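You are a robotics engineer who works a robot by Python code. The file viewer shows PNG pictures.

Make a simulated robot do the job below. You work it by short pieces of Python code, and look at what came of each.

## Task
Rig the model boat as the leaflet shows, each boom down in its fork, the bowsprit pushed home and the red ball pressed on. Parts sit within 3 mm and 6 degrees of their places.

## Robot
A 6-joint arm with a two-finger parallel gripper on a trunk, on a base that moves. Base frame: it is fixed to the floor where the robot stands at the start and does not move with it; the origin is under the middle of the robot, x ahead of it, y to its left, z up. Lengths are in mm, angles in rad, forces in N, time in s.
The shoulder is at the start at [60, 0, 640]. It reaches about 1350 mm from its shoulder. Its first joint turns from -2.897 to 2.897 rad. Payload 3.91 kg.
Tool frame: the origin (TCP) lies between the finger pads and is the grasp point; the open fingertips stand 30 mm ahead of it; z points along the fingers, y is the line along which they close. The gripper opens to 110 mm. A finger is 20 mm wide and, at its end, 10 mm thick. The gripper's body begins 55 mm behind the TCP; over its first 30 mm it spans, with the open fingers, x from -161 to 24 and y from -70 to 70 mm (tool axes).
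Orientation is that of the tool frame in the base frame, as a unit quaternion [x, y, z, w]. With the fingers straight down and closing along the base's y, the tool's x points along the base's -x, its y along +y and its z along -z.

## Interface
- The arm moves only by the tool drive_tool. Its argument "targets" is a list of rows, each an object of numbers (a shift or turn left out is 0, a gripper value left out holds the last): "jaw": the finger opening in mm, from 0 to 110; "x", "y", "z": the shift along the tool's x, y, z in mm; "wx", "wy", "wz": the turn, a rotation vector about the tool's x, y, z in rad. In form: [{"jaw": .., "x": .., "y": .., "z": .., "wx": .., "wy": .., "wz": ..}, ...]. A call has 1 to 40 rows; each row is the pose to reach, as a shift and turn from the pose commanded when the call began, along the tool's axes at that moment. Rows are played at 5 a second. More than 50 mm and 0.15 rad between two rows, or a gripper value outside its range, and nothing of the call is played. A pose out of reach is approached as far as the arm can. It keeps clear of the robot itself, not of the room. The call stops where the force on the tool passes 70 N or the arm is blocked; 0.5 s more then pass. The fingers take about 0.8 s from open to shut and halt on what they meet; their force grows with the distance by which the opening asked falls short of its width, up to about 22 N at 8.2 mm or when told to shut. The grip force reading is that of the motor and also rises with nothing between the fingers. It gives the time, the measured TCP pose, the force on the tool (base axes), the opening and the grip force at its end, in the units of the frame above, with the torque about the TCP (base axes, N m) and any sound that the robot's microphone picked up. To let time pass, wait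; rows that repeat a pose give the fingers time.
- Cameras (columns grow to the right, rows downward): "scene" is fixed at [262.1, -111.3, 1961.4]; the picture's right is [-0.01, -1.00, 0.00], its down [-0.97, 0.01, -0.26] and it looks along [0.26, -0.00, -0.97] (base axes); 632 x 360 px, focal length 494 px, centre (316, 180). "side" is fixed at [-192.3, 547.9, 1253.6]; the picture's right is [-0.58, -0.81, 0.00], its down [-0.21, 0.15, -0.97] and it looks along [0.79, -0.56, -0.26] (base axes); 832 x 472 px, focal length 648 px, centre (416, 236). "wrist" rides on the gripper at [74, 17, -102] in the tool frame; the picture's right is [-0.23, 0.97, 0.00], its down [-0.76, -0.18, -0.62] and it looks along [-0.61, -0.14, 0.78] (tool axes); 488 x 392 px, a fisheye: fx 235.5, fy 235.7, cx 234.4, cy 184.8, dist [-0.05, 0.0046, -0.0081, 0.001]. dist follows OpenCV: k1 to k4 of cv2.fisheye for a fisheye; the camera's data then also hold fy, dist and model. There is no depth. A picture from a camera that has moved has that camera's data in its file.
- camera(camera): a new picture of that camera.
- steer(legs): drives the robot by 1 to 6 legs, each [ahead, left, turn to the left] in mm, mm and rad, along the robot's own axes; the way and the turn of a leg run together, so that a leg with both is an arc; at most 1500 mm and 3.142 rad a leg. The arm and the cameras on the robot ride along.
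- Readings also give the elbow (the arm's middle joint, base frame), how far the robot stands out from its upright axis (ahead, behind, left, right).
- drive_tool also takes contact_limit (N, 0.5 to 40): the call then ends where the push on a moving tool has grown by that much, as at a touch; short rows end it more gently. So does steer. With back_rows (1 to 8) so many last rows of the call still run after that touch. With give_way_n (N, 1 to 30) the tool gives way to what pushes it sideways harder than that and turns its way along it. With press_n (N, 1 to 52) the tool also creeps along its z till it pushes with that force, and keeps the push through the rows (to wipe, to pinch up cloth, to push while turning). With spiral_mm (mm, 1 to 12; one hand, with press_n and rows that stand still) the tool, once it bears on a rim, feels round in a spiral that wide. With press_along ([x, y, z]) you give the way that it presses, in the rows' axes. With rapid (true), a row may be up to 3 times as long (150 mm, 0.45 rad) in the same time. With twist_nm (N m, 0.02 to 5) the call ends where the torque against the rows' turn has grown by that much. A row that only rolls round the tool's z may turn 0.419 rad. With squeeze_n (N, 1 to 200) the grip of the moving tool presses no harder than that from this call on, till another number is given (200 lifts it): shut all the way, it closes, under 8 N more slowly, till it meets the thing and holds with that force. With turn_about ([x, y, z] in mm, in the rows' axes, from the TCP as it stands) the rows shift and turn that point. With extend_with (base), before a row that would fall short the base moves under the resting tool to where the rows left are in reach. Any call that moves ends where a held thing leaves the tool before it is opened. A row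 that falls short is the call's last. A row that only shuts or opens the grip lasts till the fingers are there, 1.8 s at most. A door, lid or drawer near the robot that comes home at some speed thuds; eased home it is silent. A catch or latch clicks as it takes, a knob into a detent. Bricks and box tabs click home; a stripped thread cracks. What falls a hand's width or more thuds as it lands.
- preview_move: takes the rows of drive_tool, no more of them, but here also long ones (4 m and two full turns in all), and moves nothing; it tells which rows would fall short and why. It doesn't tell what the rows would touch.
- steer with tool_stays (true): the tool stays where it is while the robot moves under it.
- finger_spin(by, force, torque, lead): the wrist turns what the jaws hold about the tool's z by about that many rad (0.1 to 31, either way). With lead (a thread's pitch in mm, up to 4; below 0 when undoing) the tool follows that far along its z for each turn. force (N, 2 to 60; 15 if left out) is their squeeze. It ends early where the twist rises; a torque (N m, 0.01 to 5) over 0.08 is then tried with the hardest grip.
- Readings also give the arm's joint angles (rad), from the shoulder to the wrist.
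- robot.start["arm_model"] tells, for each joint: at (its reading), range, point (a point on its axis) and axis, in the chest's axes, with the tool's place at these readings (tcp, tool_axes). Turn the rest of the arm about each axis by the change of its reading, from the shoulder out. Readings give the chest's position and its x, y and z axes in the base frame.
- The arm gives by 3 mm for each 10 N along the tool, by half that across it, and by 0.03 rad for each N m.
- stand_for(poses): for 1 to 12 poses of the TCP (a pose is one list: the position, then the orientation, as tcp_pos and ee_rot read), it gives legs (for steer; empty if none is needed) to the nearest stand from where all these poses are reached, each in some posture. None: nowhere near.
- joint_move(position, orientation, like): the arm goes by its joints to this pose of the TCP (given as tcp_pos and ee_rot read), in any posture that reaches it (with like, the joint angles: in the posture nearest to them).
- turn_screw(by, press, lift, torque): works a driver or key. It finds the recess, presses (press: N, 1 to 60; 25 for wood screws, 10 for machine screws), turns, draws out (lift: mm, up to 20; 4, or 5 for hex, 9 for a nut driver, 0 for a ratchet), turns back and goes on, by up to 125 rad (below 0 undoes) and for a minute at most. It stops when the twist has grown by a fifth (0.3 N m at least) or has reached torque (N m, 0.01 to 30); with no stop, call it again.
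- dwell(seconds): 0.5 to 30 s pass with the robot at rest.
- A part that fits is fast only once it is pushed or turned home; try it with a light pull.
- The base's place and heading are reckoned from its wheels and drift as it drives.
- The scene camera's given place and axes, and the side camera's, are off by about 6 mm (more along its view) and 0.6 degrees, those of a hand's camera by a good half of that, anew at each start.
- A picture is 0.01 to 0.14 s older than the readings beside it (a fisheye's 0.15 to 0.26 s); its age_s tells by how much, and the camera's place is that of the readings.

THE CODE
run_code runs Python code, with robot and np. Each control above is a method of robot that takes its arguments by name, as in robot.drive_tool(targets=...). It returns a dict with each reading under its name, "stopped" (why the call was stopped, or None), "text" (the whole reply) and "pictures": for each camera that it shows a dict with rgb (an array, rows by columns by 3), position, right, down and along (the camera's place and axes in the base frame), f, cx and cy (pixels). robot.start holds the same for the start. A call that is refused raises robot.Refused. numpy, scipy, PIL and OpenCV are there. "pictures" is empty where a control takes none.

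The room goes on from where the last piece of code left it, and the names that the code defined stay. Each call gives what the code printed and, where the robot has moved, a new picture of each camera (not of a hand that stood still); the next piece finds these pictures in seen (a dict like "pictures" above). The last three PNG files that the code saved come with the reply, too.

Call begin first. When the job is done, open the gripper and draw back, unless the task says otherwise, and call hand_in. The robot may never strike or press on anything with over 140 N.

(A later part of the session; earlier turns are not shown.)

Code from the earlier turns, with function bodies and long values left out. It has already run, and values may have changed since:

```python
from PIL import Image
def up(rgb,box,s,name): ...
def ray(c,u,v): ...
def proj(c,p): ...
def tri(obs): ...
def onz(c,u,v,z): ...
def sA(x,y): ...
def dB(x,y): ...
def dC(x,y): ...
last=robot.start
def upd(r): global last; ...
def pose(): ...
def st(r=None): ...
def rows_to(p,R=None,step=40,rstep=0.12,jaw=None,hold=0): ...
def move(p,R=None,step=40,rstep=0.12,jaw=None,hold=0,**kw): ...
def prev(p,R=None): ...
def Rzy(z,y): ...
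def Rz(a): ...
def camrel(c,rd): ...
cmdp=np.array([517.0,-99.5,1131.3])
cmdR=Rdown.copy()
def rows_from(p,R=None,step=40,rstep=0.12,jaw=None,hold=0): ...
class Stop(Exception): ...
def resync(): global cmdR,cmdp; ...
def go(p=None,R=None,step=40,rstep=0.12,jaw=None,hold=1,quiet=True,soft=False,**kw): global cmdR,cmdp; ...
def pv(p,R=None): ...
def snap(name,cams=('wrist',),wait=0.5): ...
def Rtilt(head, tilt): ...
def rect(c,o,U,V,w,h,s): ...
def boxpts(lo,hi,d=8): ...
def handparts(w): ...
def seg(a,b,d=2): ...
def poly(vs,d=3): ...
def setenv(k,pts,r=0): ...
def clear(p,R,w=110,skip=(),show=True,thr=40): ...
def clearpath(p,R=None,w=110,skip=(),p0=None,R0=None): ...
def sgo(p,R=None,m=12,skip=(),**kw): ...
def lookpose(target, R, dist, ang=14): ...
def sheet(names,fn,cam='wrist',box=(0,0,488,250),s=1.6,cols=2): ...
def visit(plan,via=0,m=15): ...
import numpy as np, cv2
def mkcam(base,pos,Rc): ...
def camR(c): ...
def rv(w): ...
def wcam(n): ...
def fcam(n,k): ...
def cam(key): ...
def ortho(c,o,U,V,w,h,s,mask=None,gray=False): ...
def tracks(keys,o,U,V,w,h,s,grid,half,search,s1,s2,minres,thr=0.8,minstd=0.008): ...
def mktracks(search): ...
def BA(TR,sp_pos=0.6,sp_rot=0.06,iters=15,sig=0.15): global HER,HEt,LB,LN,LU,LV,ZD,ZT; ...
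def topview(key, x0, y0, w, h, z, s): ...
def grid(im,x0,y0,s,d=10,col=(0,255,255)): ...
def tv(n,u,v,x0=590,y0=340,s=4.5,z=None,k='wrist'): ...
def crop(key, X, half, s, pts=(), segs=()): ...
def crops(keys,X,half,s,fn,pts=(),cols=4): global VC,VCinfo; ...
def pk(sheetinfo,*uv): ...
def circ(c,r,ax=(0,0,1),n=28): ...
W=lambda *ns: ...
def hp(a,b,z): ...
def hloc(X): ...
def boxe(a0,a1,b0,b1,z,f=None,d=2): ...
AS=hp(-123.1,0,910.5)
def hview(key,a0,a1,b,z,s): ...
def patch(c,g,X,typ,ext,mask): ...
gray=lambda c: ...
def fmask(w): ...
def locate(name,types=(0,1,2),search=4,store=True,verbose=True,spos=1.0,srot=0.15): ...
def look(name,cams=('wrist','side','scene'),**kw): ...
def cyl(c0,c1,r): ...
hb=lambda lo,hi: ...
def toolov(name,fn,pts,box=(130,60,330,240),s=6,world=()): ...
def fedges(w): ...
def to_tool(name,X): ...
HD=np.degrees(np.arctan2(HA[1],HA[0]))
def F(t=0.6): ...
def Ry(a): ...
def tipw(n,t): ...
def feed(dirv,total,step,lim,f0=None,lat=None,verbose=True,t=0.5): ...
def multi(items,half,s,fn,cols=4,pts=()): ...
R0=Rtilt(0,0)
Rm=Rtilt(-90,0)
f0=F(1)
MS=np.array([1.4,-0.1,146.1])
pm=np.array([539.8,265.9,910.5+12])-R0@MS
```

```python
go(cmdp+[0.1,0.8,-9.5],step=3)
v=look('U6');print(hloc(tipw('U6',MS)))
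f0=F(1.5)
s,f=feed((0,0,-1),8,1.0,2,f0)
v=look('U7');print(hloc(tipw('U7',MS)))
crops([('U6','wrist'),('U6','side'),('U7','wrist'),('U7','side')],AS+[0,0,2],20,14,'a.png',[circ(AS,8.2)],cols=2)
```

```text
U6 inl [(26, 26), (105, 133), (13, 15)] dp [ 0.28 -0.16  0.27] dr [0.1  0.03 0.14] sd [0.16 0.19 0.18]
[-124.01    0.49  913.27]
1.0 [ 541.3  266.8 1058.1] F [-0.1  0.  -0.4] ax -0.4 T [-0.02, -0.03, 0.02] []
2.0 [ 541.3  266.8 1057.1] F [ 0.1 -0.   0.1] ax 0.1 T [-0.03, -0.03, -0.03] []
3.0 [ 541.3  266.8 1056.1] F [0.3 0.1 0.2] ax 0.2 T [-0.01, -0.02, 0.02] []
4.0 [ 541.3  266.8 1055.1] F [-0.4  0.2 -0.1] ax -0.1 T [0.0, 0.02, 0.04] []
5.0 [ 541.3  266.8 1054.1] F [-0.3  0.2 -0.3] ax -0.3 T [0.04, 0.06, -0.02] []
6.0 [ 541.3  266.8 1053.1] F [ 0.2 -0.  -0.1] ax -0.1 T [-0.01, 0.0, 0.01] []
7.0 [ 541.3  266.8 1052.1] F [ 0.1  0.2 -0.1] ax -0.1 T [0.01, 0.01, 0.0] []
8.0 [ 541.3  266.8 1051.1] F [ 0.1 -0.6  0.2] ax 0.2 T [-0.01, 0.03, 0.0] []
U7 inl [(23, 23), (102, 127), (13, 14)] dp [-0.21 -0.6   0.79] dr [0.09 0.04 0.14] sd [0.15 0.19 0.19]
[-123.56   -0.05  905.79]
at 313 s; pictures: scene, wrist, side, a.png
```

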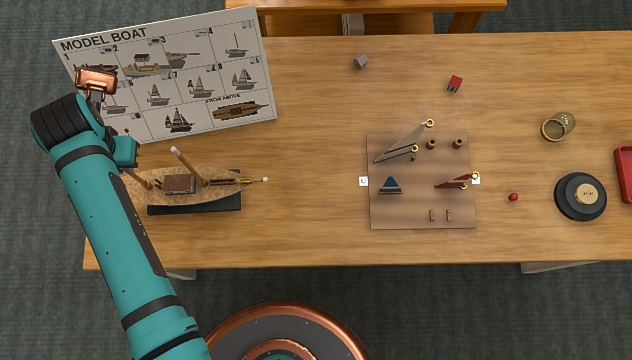

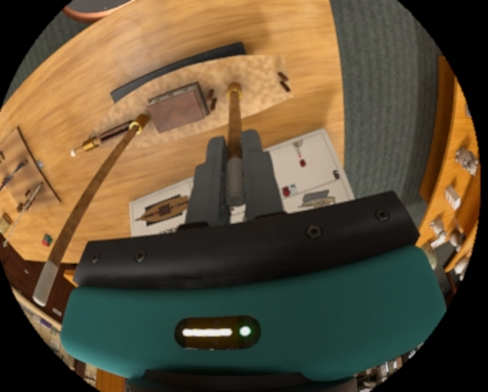

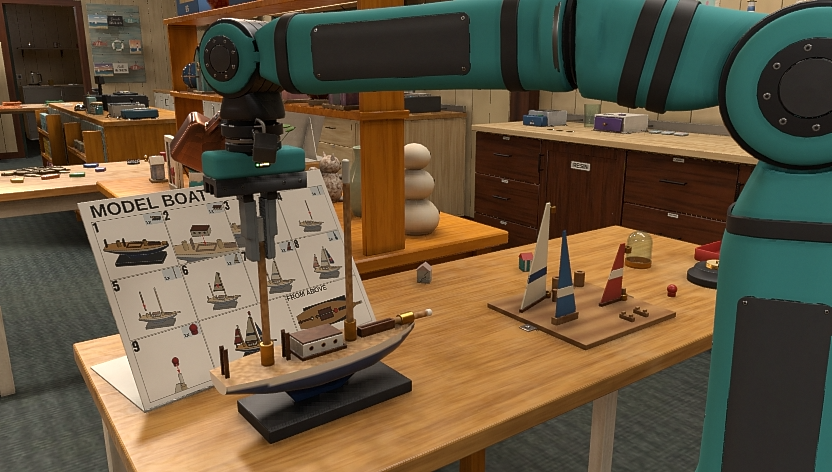

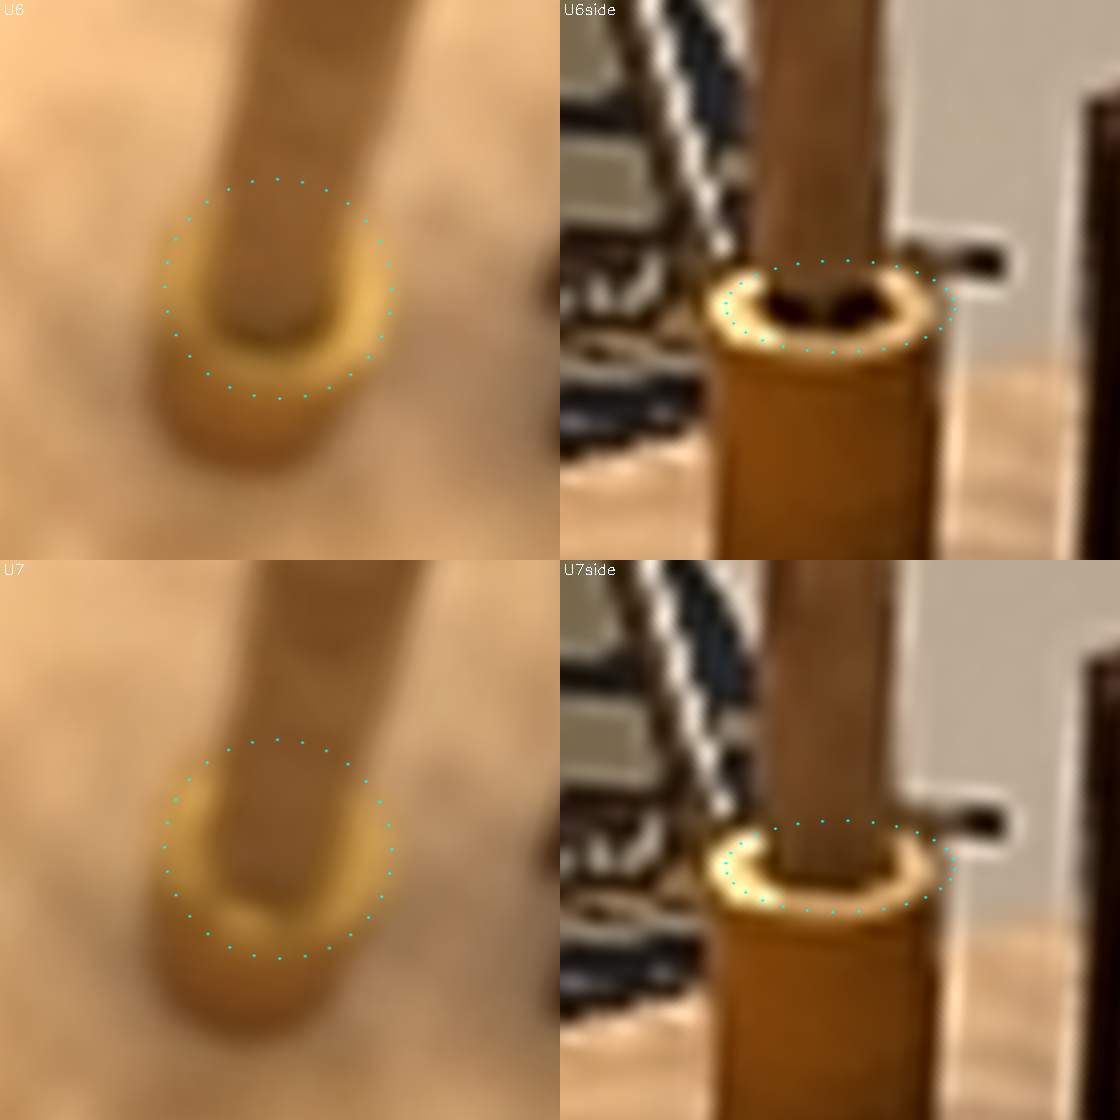

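```python
feed((0,0,-1),18,3,3,f0)
s,f=feed((0,0,-1),10,1,5,f0)
v=look('U8');zz=hloc(tipw('U8',MS));print(zz)
if f[2]>4 and zz[2]<884:
    go(cmdp+[0,0,f[2]*0.36]);go(jaw=30,hold=4);go(cmdp+[0,0,80],step=20)
    setenv('mastS',cyl(hp(-123.3,0,882),hp(-123.3,0,1051),5))
    v=look('U9')
```

```text
3.0 [ 541.3  266.8 1048.1] F [ 0.   0.1 -0. ] ax -0.0 T [0.01, 0.01, 0.01] []
6.0 [ 541.3  266.8 1045.1] F [-0.2  0.1  0. ] ax 0.0 T [0.03, -0.01, -0.02] []
9.0 [ 541.3  266.8 1042.1] F [0.3 0.3 0.1] ax 0.1 T [0.06, 0.0, -0.01] []
12.0 [ 541.3  266.8 1039.1] F [-0.   0.2 -0. ] ax -0.0 T [-0.02, -0.01, -0.04] []
15.0 [ 541.3  266.8 1036.1] F [-0.2 -0.2  0.4] ax 0.4 T [-0.01, 0.0, 0.01] []
18.0 [ 541.3  266.8 1033.1] F [ 0.1 -0.2 -0.1] ax -0.1 T [0.0, -0.04, -0.02] []
1.0 [ 541.3  266.8 1032.1] F [-0.   0.2 -0.4] ax -0.4 T [-0.02, 0.01, 0.03] []
2.0 [ 541.3  266.8 1031.1] F [-0.   0.4  0.1] ax 0.1 T [0.06, -0.01, -0.01] []
3.0 [ 541.3  266.8 1030.1] F [-0.2 -0.1 -0. ] ax -0.0 T [-0.02, -0.02, 0.01] []
4.0 [ 541.3  266.8 1029.1] F [ 0.3 -0.1  0.9] ax 0.9 T [-0.01, 0.0, 0.03] []
5.0 [ 541.3  266.8 1028.1] F [-0.1  0.2  1.7] ax 1.7 T [0.02, 0.01, 0.03] []
6.0 [ 541.3  266.8 1027.1] F [0.1 0.4 3.3] ax 3.3 T [-0.02, 0.0, -0.01] []
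7.0 [ 541.3  266.8 1026.1] F [0.2 0.  8.2] ax 8.2 T [-0.01, -0.02, -0.01] []
U8 inl [(17, 17), (92, 123), (11, 12)] dp [-0.16 -0.78  3.11] dr [ 0.12 -0.05  0.12] sd [0.14 0.17 0.18]
[-123.44    0.23  883.11]
U9 inl [(34, 34), (109, 130), (15, 16)] dp [0.25 0.25 0.71] dr [0.17 0.06 0.14] sd [0.21 0.27 0.22]
at 331 s; pictures: scene, wrist, side
```

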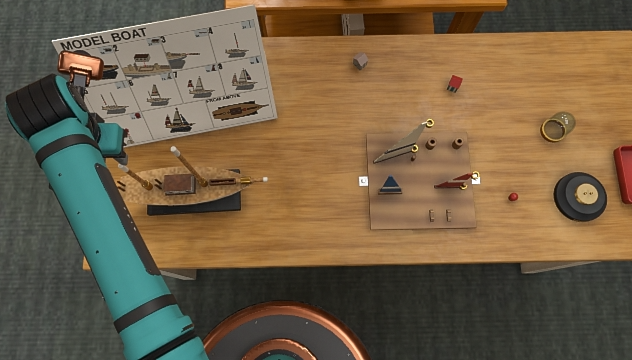

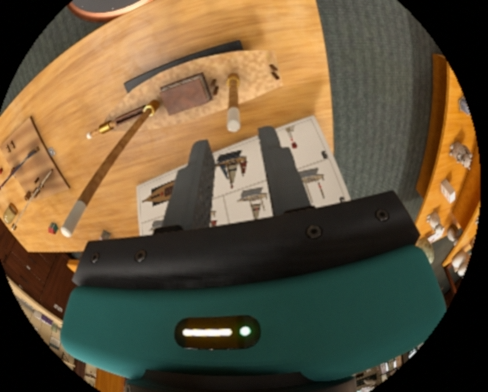

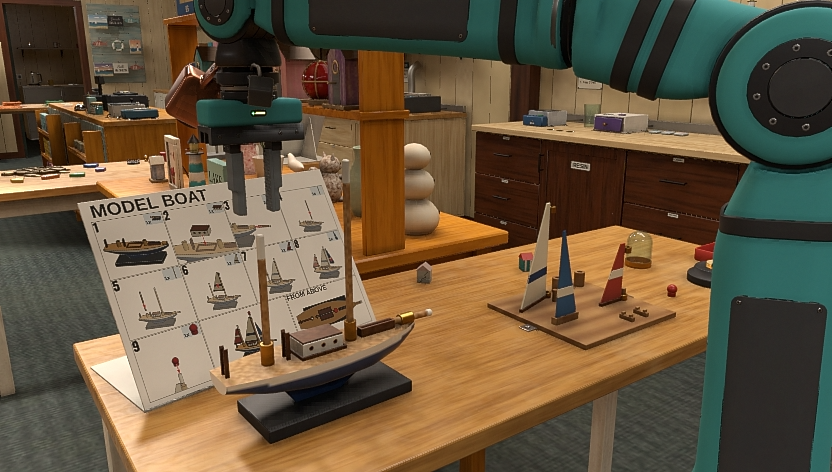

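```python
sgo([540,266,1210]);sgo([545,170,1215],Rtilt(HD+180,0),jaw=110)
v=look('V0')
for t in (0,-10,-15,-20):
  for z in (1300,1315,1330):
    print(t,z,end=' ');pv([545,165,z],Rtilt(HD+180,t))
print(last['joint angles'])
```

```text
V0 inl [(121, 121), (86, 105), (13, 15)] dp [-0.64 -0.57  1.39] dr [ 0.01 -0.01 -0.07] sd [0.35 0.36 0.2 ]
0 1300 every row is in reach
0 1315 would fall short: row 2 (row 2: joint 5 at its end (1 is at the shoulder); short by 10.0 mm and 0.0 rad; no clear posture reaches the last pose from here; it does with the tool turned by [0.017, -0.262, 0.0] rad about the base axes; with extend_with the robot looks for a place from which the rows are in reach)
0 1330 would fall short: row 2 (row 2: joint 5 at its end (1 is at the shoulder); short by 25.0 mm and 0.0 rad; no clear posture reaches the last pose from here; it does with the tool turned by [0.017, -0.262, 0.0] rad about the base axes; with extend_with the robot looks for a place from which the rows are in reach)
-10 1300 would fall short: row 2 (row 2: joint 5 at its end (1 is at the shoulder); short by 13.0 mm and 0.035 rad; no clear posture reaches the last pose from here; it does with the base 0.0 mm ahead and 100.0 to the left; it does with the tool turned by [0.017, -0.262, 0.052] rad about the base axes; with extend_with the robot looks for a place from which the rows are in reach)
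-10 1315 would fall short: row 2 (row 2: joint 5 at its end (1 is at the shoulder); short by 27.0 mm and 0.052 rad; no clear posture reaches the last pose from here; it does with the base 0.0 mm ahead and 200.0 to the left; it does with the tool turned by [0.017, -0.262, 0.052] rad about the base axes; with extend_with the robot looks for a place from which the rows are in reach)
-10 1330 would fall short: row 2 (row 2: joint 5 at its end (1 is at the shoulder); short by 40.0 mm and 0.052 rad; no clear posture reaches the last pose from here; it does with the base 0.0 mm ahead and 300.0 to the left; it does with the tool turned by [0.017, -0.262, 0.052] rad about the base axes; with extend_with the robot looks for a place from which the rows are in reach)
-15 1300 would fall short: row 2 (row 2: joint 5 at its end (1 is at the shoulder); short by 21.0 mm and 0.07 rad; no clear posture reaches the last pose from here; it does with the base 0.0 mm ahead and 200.0 to the left; it does with the tool turned by [0.017, -0.244, 0.07] rad about the base axes; with extend_with the robot looks for a place from which the rows are in reach)
-15 1315 would fall short: row 2 (row 2: joint 5 at its end (1 is at the shoulder); short by 32.0 mm and 0.087 rad; no clear posture reaches the last pose from here; it does with the base 0.0 mm ahead and 200.0 to the left; it does with the tool turned by [0.017, -0.244, 0.07] rad about the base axes; with extend_with the robot looks for a place from which the rows are in reach)
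-15 1330 would fall short: row 2 (row 2: joint 5 at its end (1 is at the shoulder); short by 46.0 mm and 0.105 rad; no clear posture reaches the last pose from here; it does with the base 0.0 mm ahead and 300.0 to the left; it does with the tool turned by [0.017, -0.244, 0.07] rad about the base axes; with extend_with the robot looks for a place from which the rows are in reach)
-20 1300 would fall short: row 2 (row 2: joint 5 at its end (1 is at the shoulder); short by 26.0 mm and 0.105 rad; no clear posture reaches the last pose from here; it does with the base 0.0 mm ahead and 200.0 to the left; it does with the tool turned by [0.017, -0.244, 0.087] rad about the base axes; with extend_with the robot looks for a place from which the rows are in reach)
-20 1315 would fall short: row 2 (row 2: joint 5 at its end (1 is at the shoulder); short by 39.0 mm and 0.14 rad; no clear posture reaches the last pose from here; it does with the base 0.0 mm ahead and 200.0 to the left; it does with the tool turned by [0.017, -0.244, 0.087] rad about the base axes; with extend_with the robot looks for a place from which the rows are in reach)
-20 1330 would fall short: row 2 (row 2: joint 5 at its end (1 is at the shoulder); short by 50.0 mm and 0.157 rad; no clear posture reaches the last pose from here; it does with the base 0.0 mm ahead and 200.0 to the left; it does with the tool turned by [0.017, -0.244, 0.087] rad about the base axes; with extend_with the robot looks for a place from which the rows are in reach)
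[-0.335, -0.087, 0.0, 1.393, -0.002, 1.833, -1.279]
at 336 s; pictures: scene, wrist, side
```

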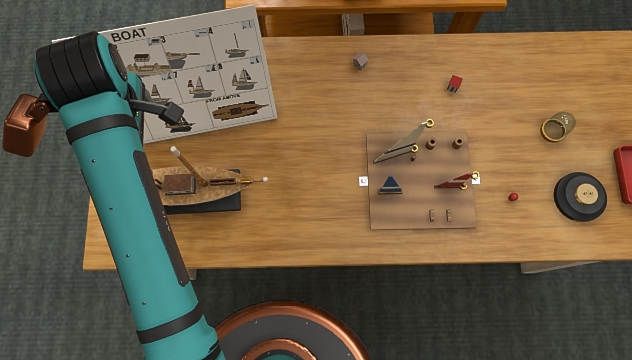

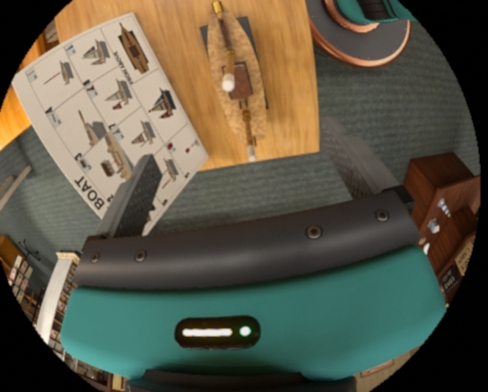

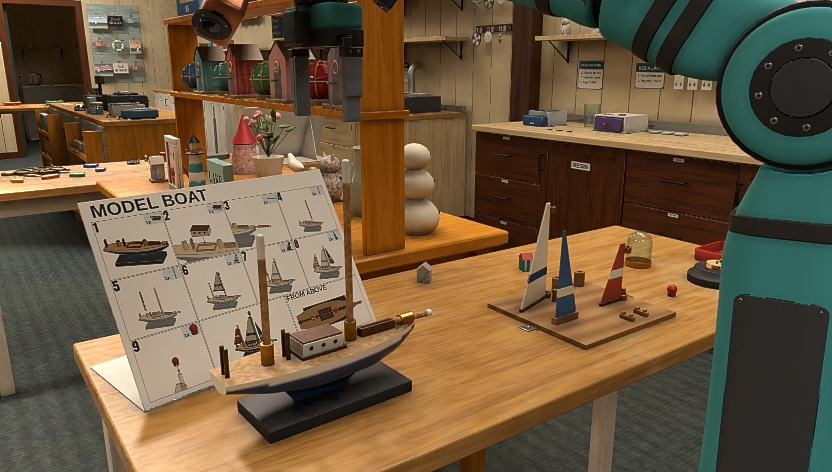

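```python
sgo([520,140,1190],Rtilt(0,5));look('V1')
sgo([545,110,1195],Rtilt(80,5));look('V2')
m1=multi([(k,hp(0,0,1126)) for k in W('V0','V1','V2','U9')]+[(k,hp(0,0,1126)) for k in [('V2','side'),('U3','scene')]]+[(k,hp(-123.3,0,1046)) for k in W('V0','V1','V2','U9')+[('V2','side')]],18,10,'a.png')
fk=[boxe(-100.5,-94.5,b-1.5,b+1.5,920.3,d=1.5) for b in (-5.8,5.8)]+[boxe(-184,-178,b-1.5,b+1.5,920.3,d=1.5) for b in (-5.8,5.8)]
m2=multi([(k,hp(-97.5,0,915)) for k in W('H2','H5','C8','C10')]+[(k,hp(-181,0,915)) for k in W('H1','H6','H2','H7')],15,12,'b.png',pts=fk)
```

```text
V1 inl [(90, 92), (106, 127), (25, 26)] dp [-0.02 -0.32  0.5 ] dr [-0.12 -0.08 -0.  ] sd [0.3  0.34 0.26]
V2 inl [(114, 114), (71, 76), (20, 20)] dp [-0.96 -0.34  1.  ] dr [-0.03 -0.1   0.01] sd [0.35 0.32 0.22]
at 343 s; pictures: scene, wrist, side, a.png, b.png
```

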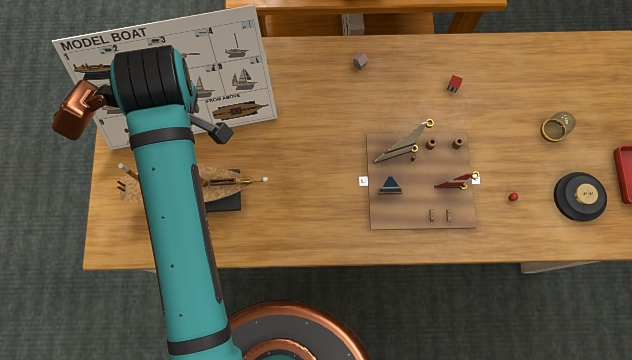

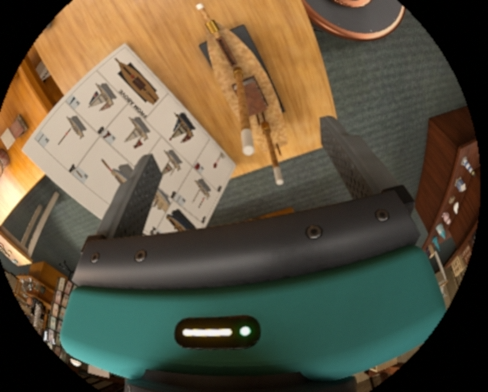

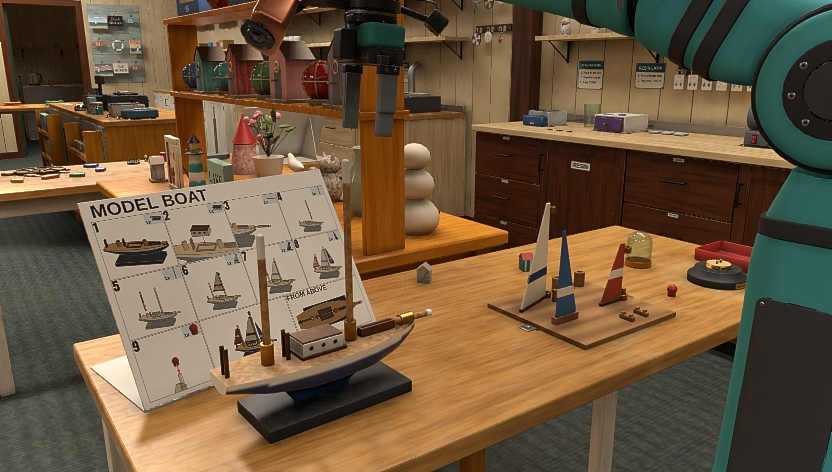

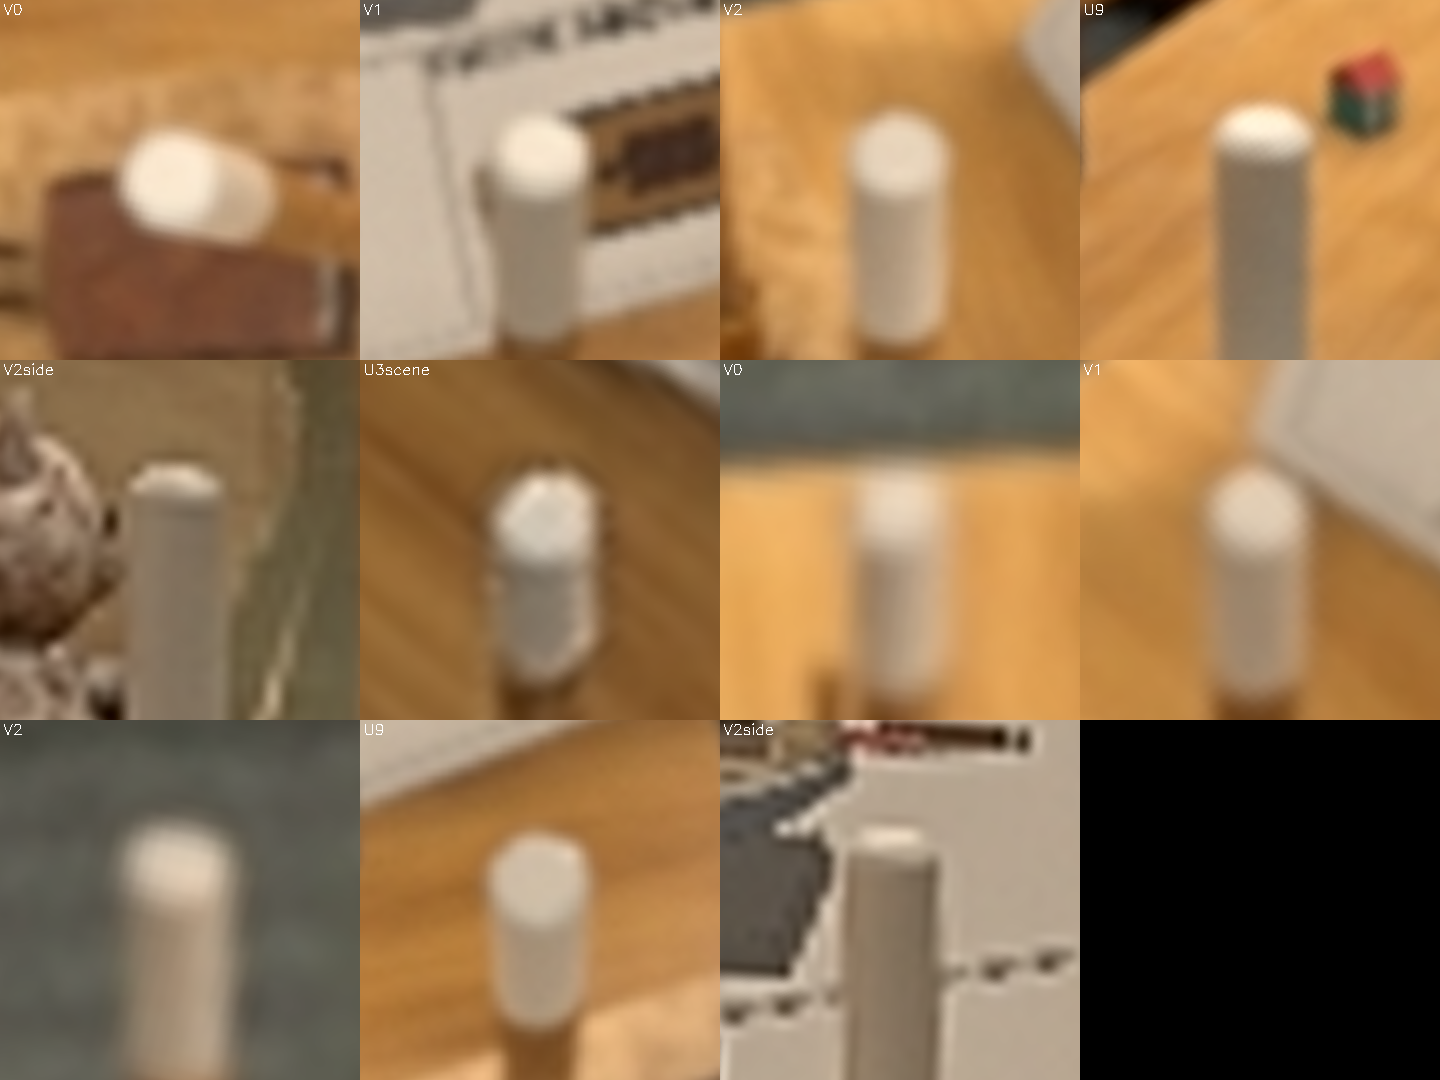

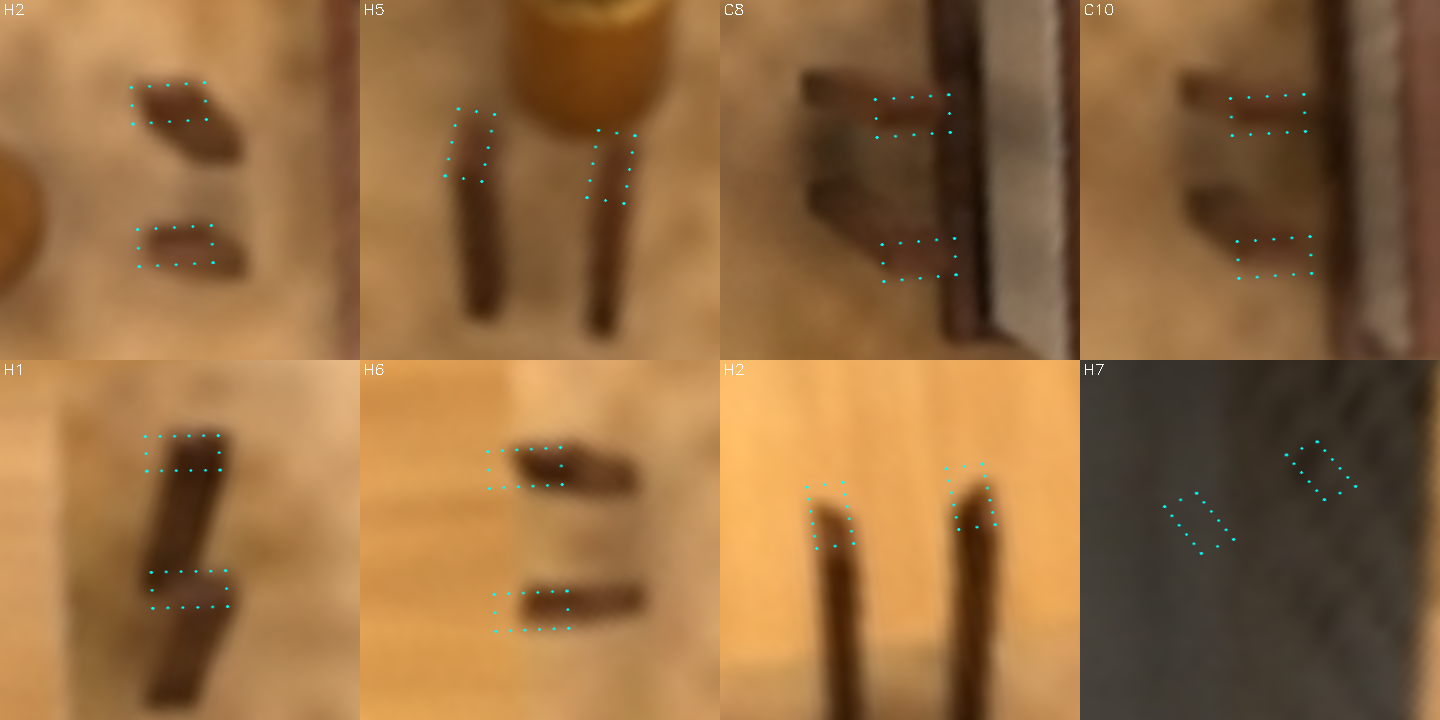

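```python
T1=pk(m1,(170,181),(541,152),(898,155),(1263,130),(176,482),(545,520));print(T1,hloc(T1[0]))
T2=pk(m1,(901,508),(1258,514),(178,866),(539,878),(892,845));print(T2,hloc(T2[0]))
T1=T1[0];T2=T2[0]
ring=np.array([643.9,-350.8,0]);clew=np.array([612.5,-252.4,0]);SA=(clew-ring)/np.linalg.norm(clew-ring);hs=np.degrees(np.arctan2(SA[1],SA[0]));print(hs)
Rs=Rtilt(hs,0);pg=ring+SA*36+[0,0,960]
clear(pg,Rs,30,skip=('main',))
sgo([580,-100,1200],Rtilt(hs,0));sgo([pg[0],pg[1],1110]);look('W0')
sgo([pg[0],pg[1],1045],jaw=40);look('W1')
def sailpts(ring,SA,z0,H,zr,top=20.6,foot=104,luff=8):
    r=np.array([ring[0],ring[1],0.]);Z=np.array([0,0,1.])
    return [circ(r+Z*(z0+zr),8),circ(r+Z*(z0+zr),5.7),circ(r+Z*(z0+9.5),8),seg(r+SA*luff+Z*(z0+H),r+SA*top+Z*(z0+H),3),seg(r+SA*top+Z*(z0+H),r+SA*foot+Z*(z0+6),5)]
sp_=sailpts(ring,SA,810.4,189.6,180.3)
m3=multi([(k,(642,-348,992)) for k in W('W1','W0','U1','U0')]+[(k,(643,-350,820)) for k in W('W1','U1','S2','B4')]+[(k,(613,-254,815)) for k in W('M1','M5','B1','U0')],18,10,'a.png',pts=sp_)
```

```text
(array([ 545.18,  142.66, 1131.48]), [0.31, 0.26, 0.46, 0.06, 0.79, 0.43]) [   0.23   -0.18 1131.48]
(array([ 539.65,  266.3 , 1051.28]), [0.2, 0.38, 0.48, 0.15, 0.71]) [-123.53    0.01 1051.28]
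107.69817904344627
[(39.6, 'brown', 'jib')]
W0 inl [(0, 0), (0, 0), (18, 18)] dp [-0.88  0.66  0.94] dr [0.15 0.12 0.02] sd [0.68 0.72 0.68]
W1 inl [(0, 0), (0, 0), (7, 7)] dp [-0.49  0.55  0.52] dr [0.1  0.05 0.01] sd [0.63 0.79 0.88]
at 350 s; pictures: scene, wrist, side, a.png
```

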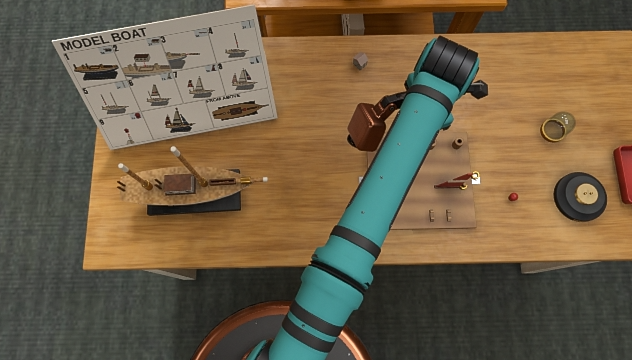

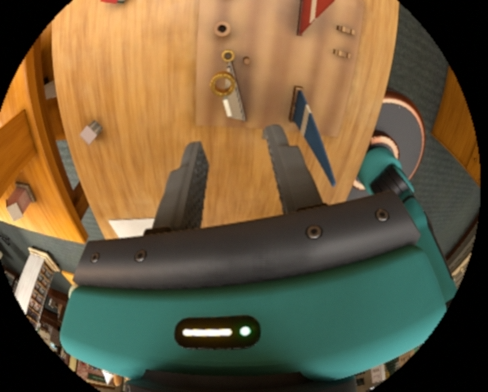

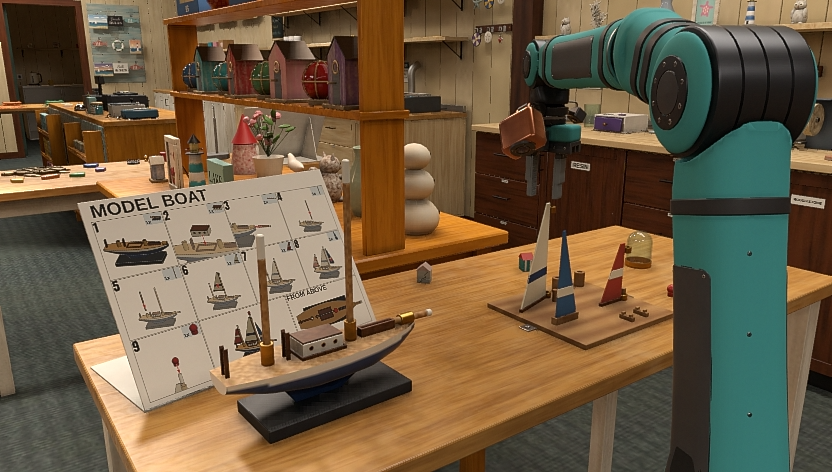

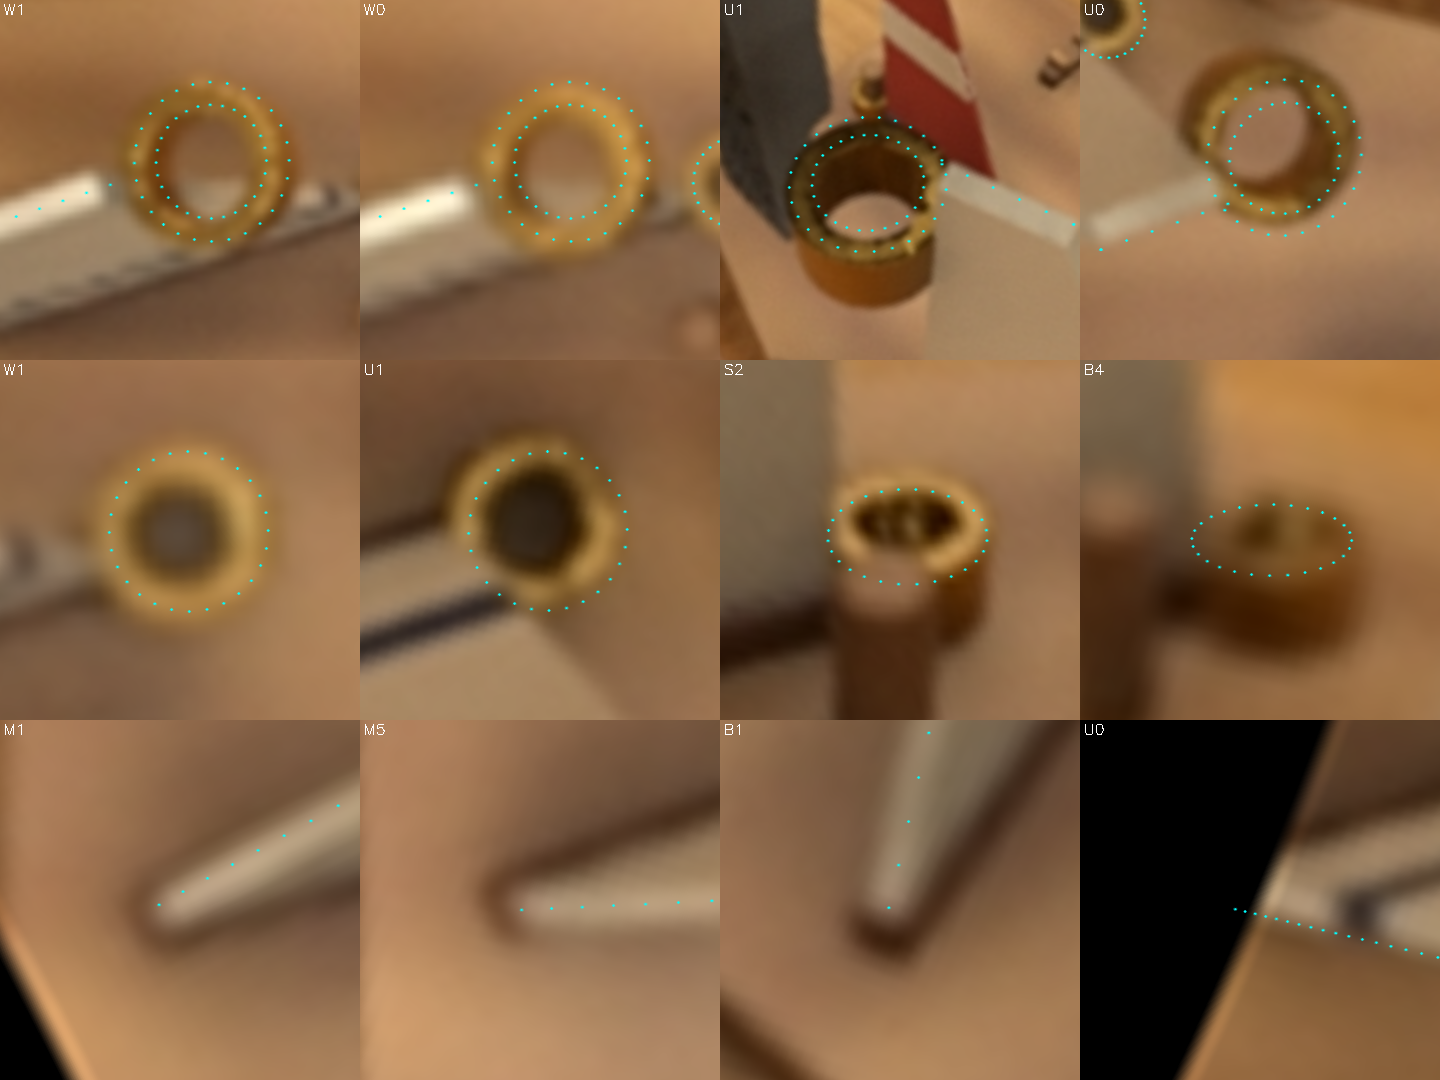

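```python
go([pg[0]+0.3,pg[1]+0.3,1000],jaw=26,step=12,contact_limit=2)
go([pg[0]+0.3,pg[1]+0.3,960],step=10,contact_limit=2)
v=look('W2')
def sailtool(x0,zr,zl,zt,top=20.6,y0=0):
    return [circ((x0,y0,zr),8.4),circ((x0,y0,zr),5.7),circ((x0,y0,zl),8.4,n=14),seg((x0-8.5,y0,zt),(x0-top,y0,zt),1.5)]
toolov('W2','a.png',sailtool(36,-30.7,139.8,-40)+fedges(26),box=(160,40,310,230),s=6)
```

```text
W2 too few 0
at 355 s; pictures: scene, wrist, side, a.png
```

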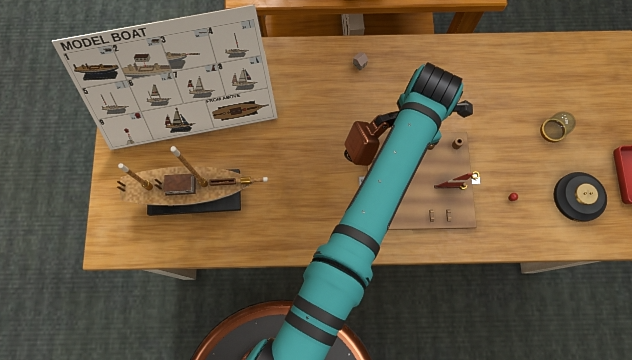

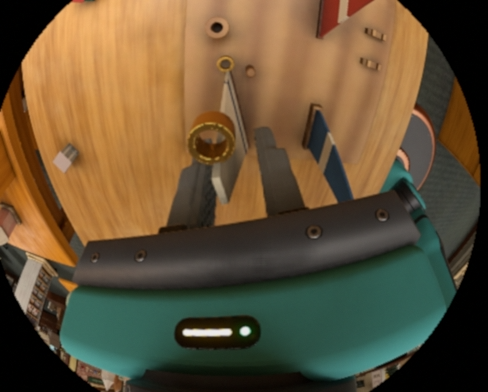

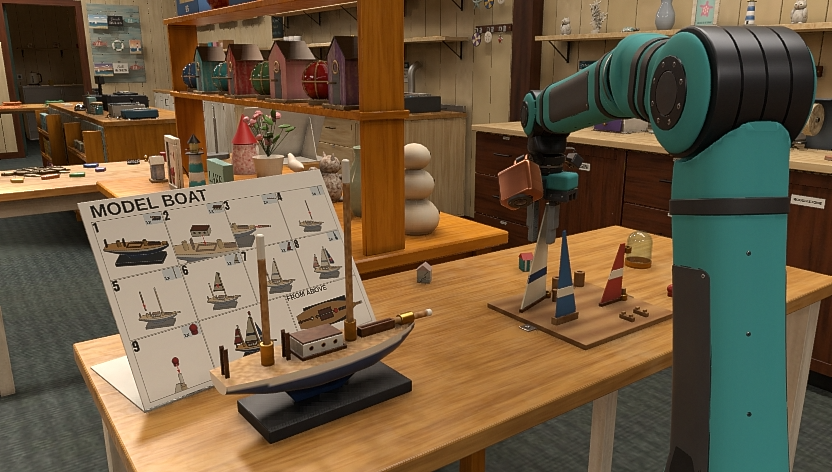

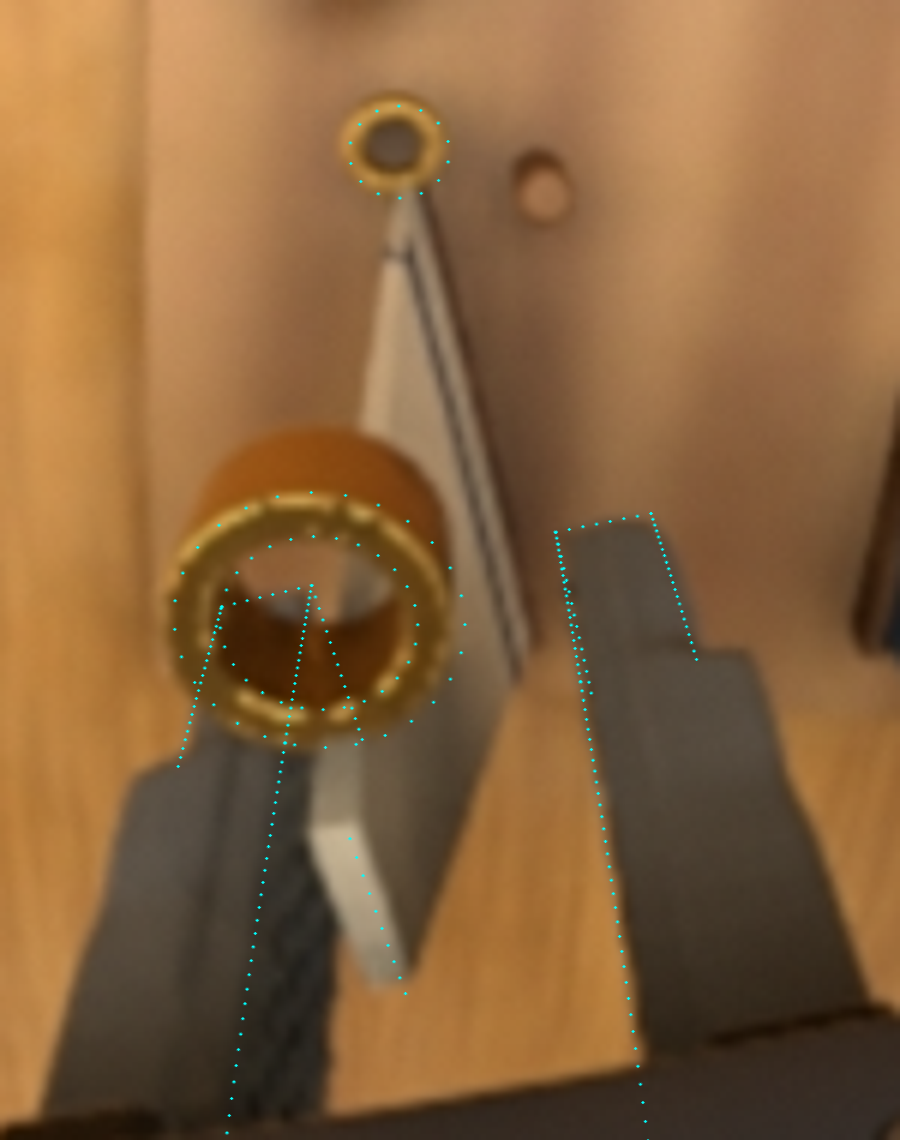

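```python
go(cmdp+cmdR@np.array([0,-0.7,0]))
go(jaw=12,hold=3)
go(jaw=0,hold=6,squeeze_n=20,quiet=False)
snap('W3')
go(cmdp+[0,0,10],step=3)
go(cmdp+[0,0,40],step=10)
v=snap('W4',('wrist','side','scene'));st()
Image.fromarray(np.hstack([toolov(n,None,sailtool(36.2,-30.7,139.8,-40),box=(175,45,275,215),s=7) for n in ('W3','W4')])).save('a.png')
```

```text
err [-0.2 -0.9  0.4] [-0.09  0.07 -0.04]
t 358.1 pos [633.7, -316.9, 960.4] q [0.807, -0.59, 0.0, 0.001] F [1.5, 0.5, 1.9] T [-0.07, -0.06, 0.0] w 2.3 ff 22.3 stop None
    mean force: [0.15, 0.04, 1.17]
    joints allow a turn about the tool's z of: [5.236, -0.524]
t 361.6 pos [633.3, -317.0, 1010.3] q [0.807, -0.59, 0.0, 0.001] F [-0.6, 0.3, -0.4] T [0.02, 0.03, 0.01] w 2.3 ff 22.5 stop None
    mean force: [-0.14, -0.12, 0.04]
at 362 s; pictures: scene, wrist, side, a.png
```

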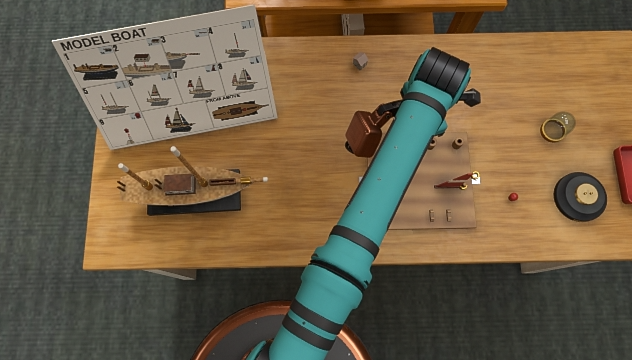

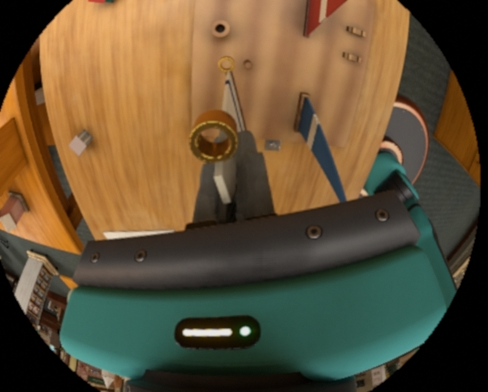

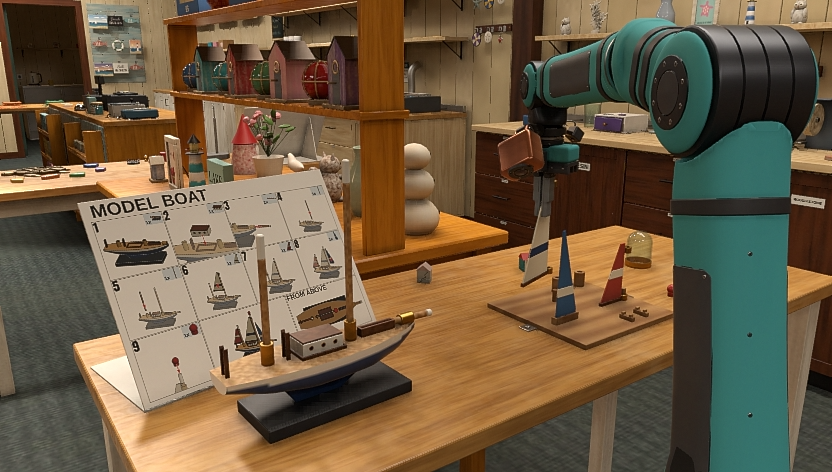

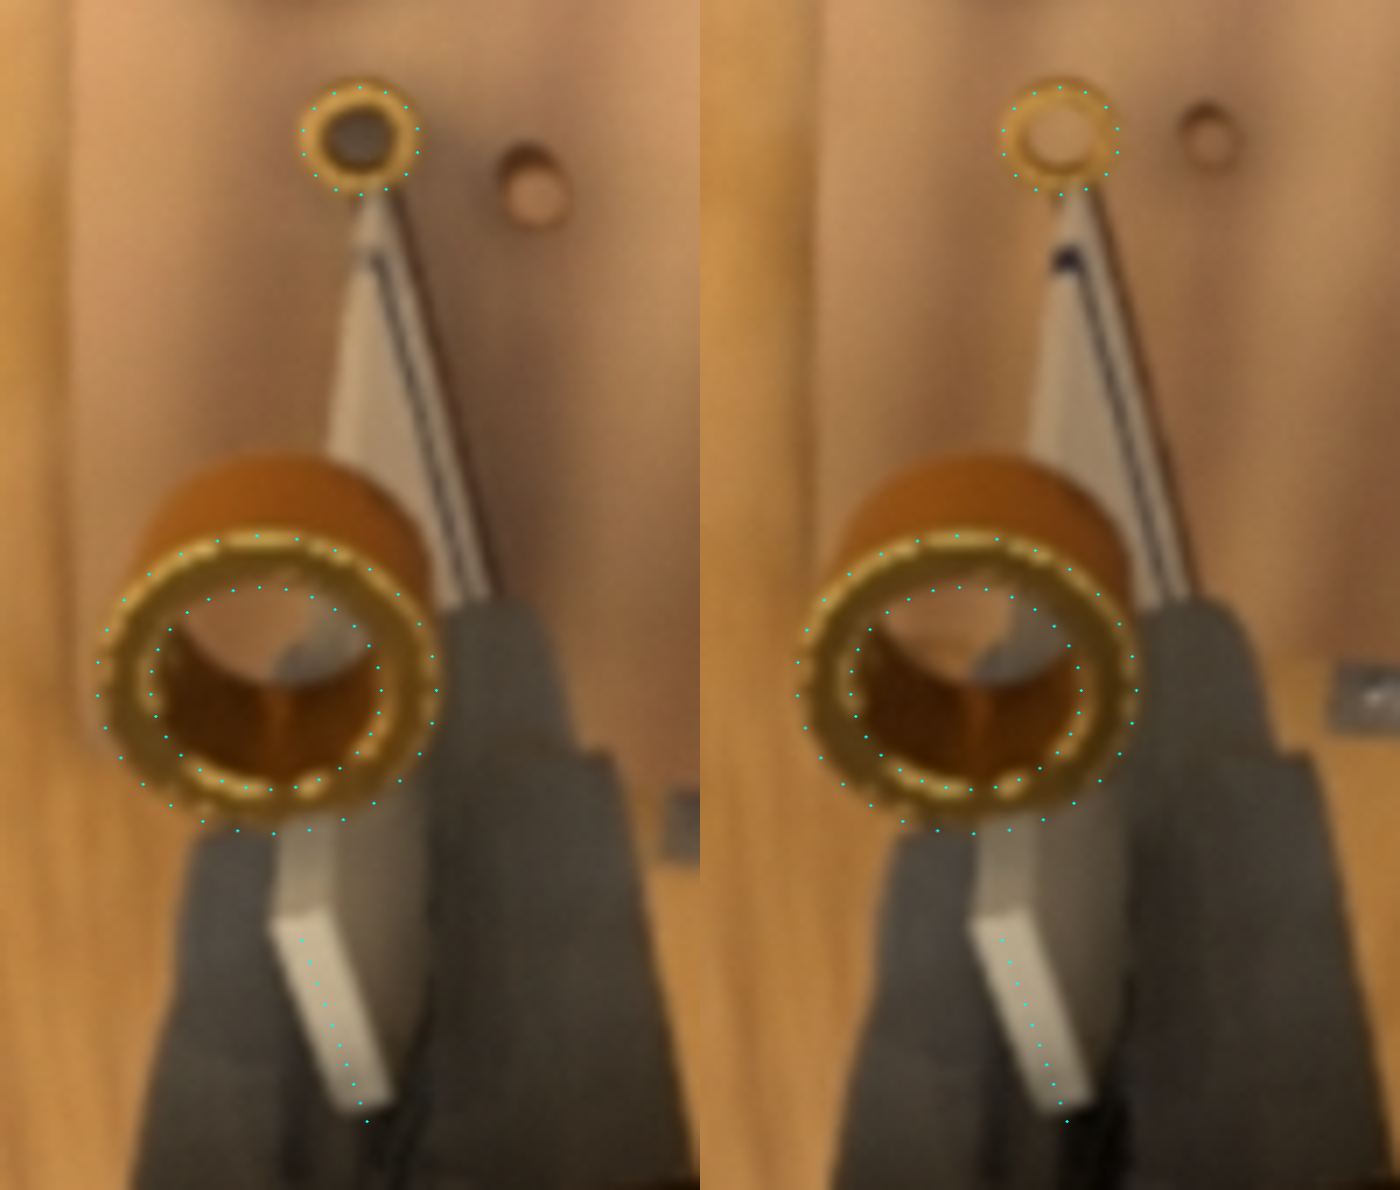

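```python
setenv('main',None)
RL_=np.array([36.5,0,149.6]);RT_=np.array([36.4,0.1,-21])
Rh=Rtilt(HD+180,0)
pa=T1+[0,0,7]-Rh@RL_;print(pa)
sgo([633,-316,1180],step=25);sgo([560,-120,1200],Rh,step=30)
pv([500,pa[1],pa[2]+3],Rh)
sgo([500,-20,pa[2]+3],step=30);sgo([500,pa[1],pa[2]+3],step=30);st()
sgo(pa+[0,0,3],step=10,contact_limit=2)
go(pa,step=3)
v=look('W5');print(tipw('W5',RL_),T1,last['joint angles'])
crops([('W5','wrist'),('W5','side')],T1+[0,0,5],20,17,'a.png',[circ(T1,4.7,n=12),circ(tipw('W5',RL_),8.4),circ(tipw('W5',RL_-[0,0,9.8]),8.4)],cols=2)
```

```text
[ 543.49  179.12 1288.08]
every row is in reach
t 370.3 pos [500.4, 178.0, 1292.2] q [0.723, -0.691, 0.001, 0.002] F [0.0, -1.2, -0.7] T [0.01, 0.0, -0.03] w 2.3 ff 22.3 stop None
    joints allow a turn about the tool's z of: [3.491, -1.047]
W5 inl [(120, 120), (0, 0), (16, 16)] dp [-1.42 -0.63  1.07] dr [-0.08  0.02  0.03] sd [0.51 0.56 0.26]
[ 543.73  141.83 1139.59] [ 545.18  142.66 1131.48] [-0.356, -0.028, 0.0, 1.187, -0.003, 1.981, -1.262]
at 373 s; pictures: scene, wrist, side, a.png
```

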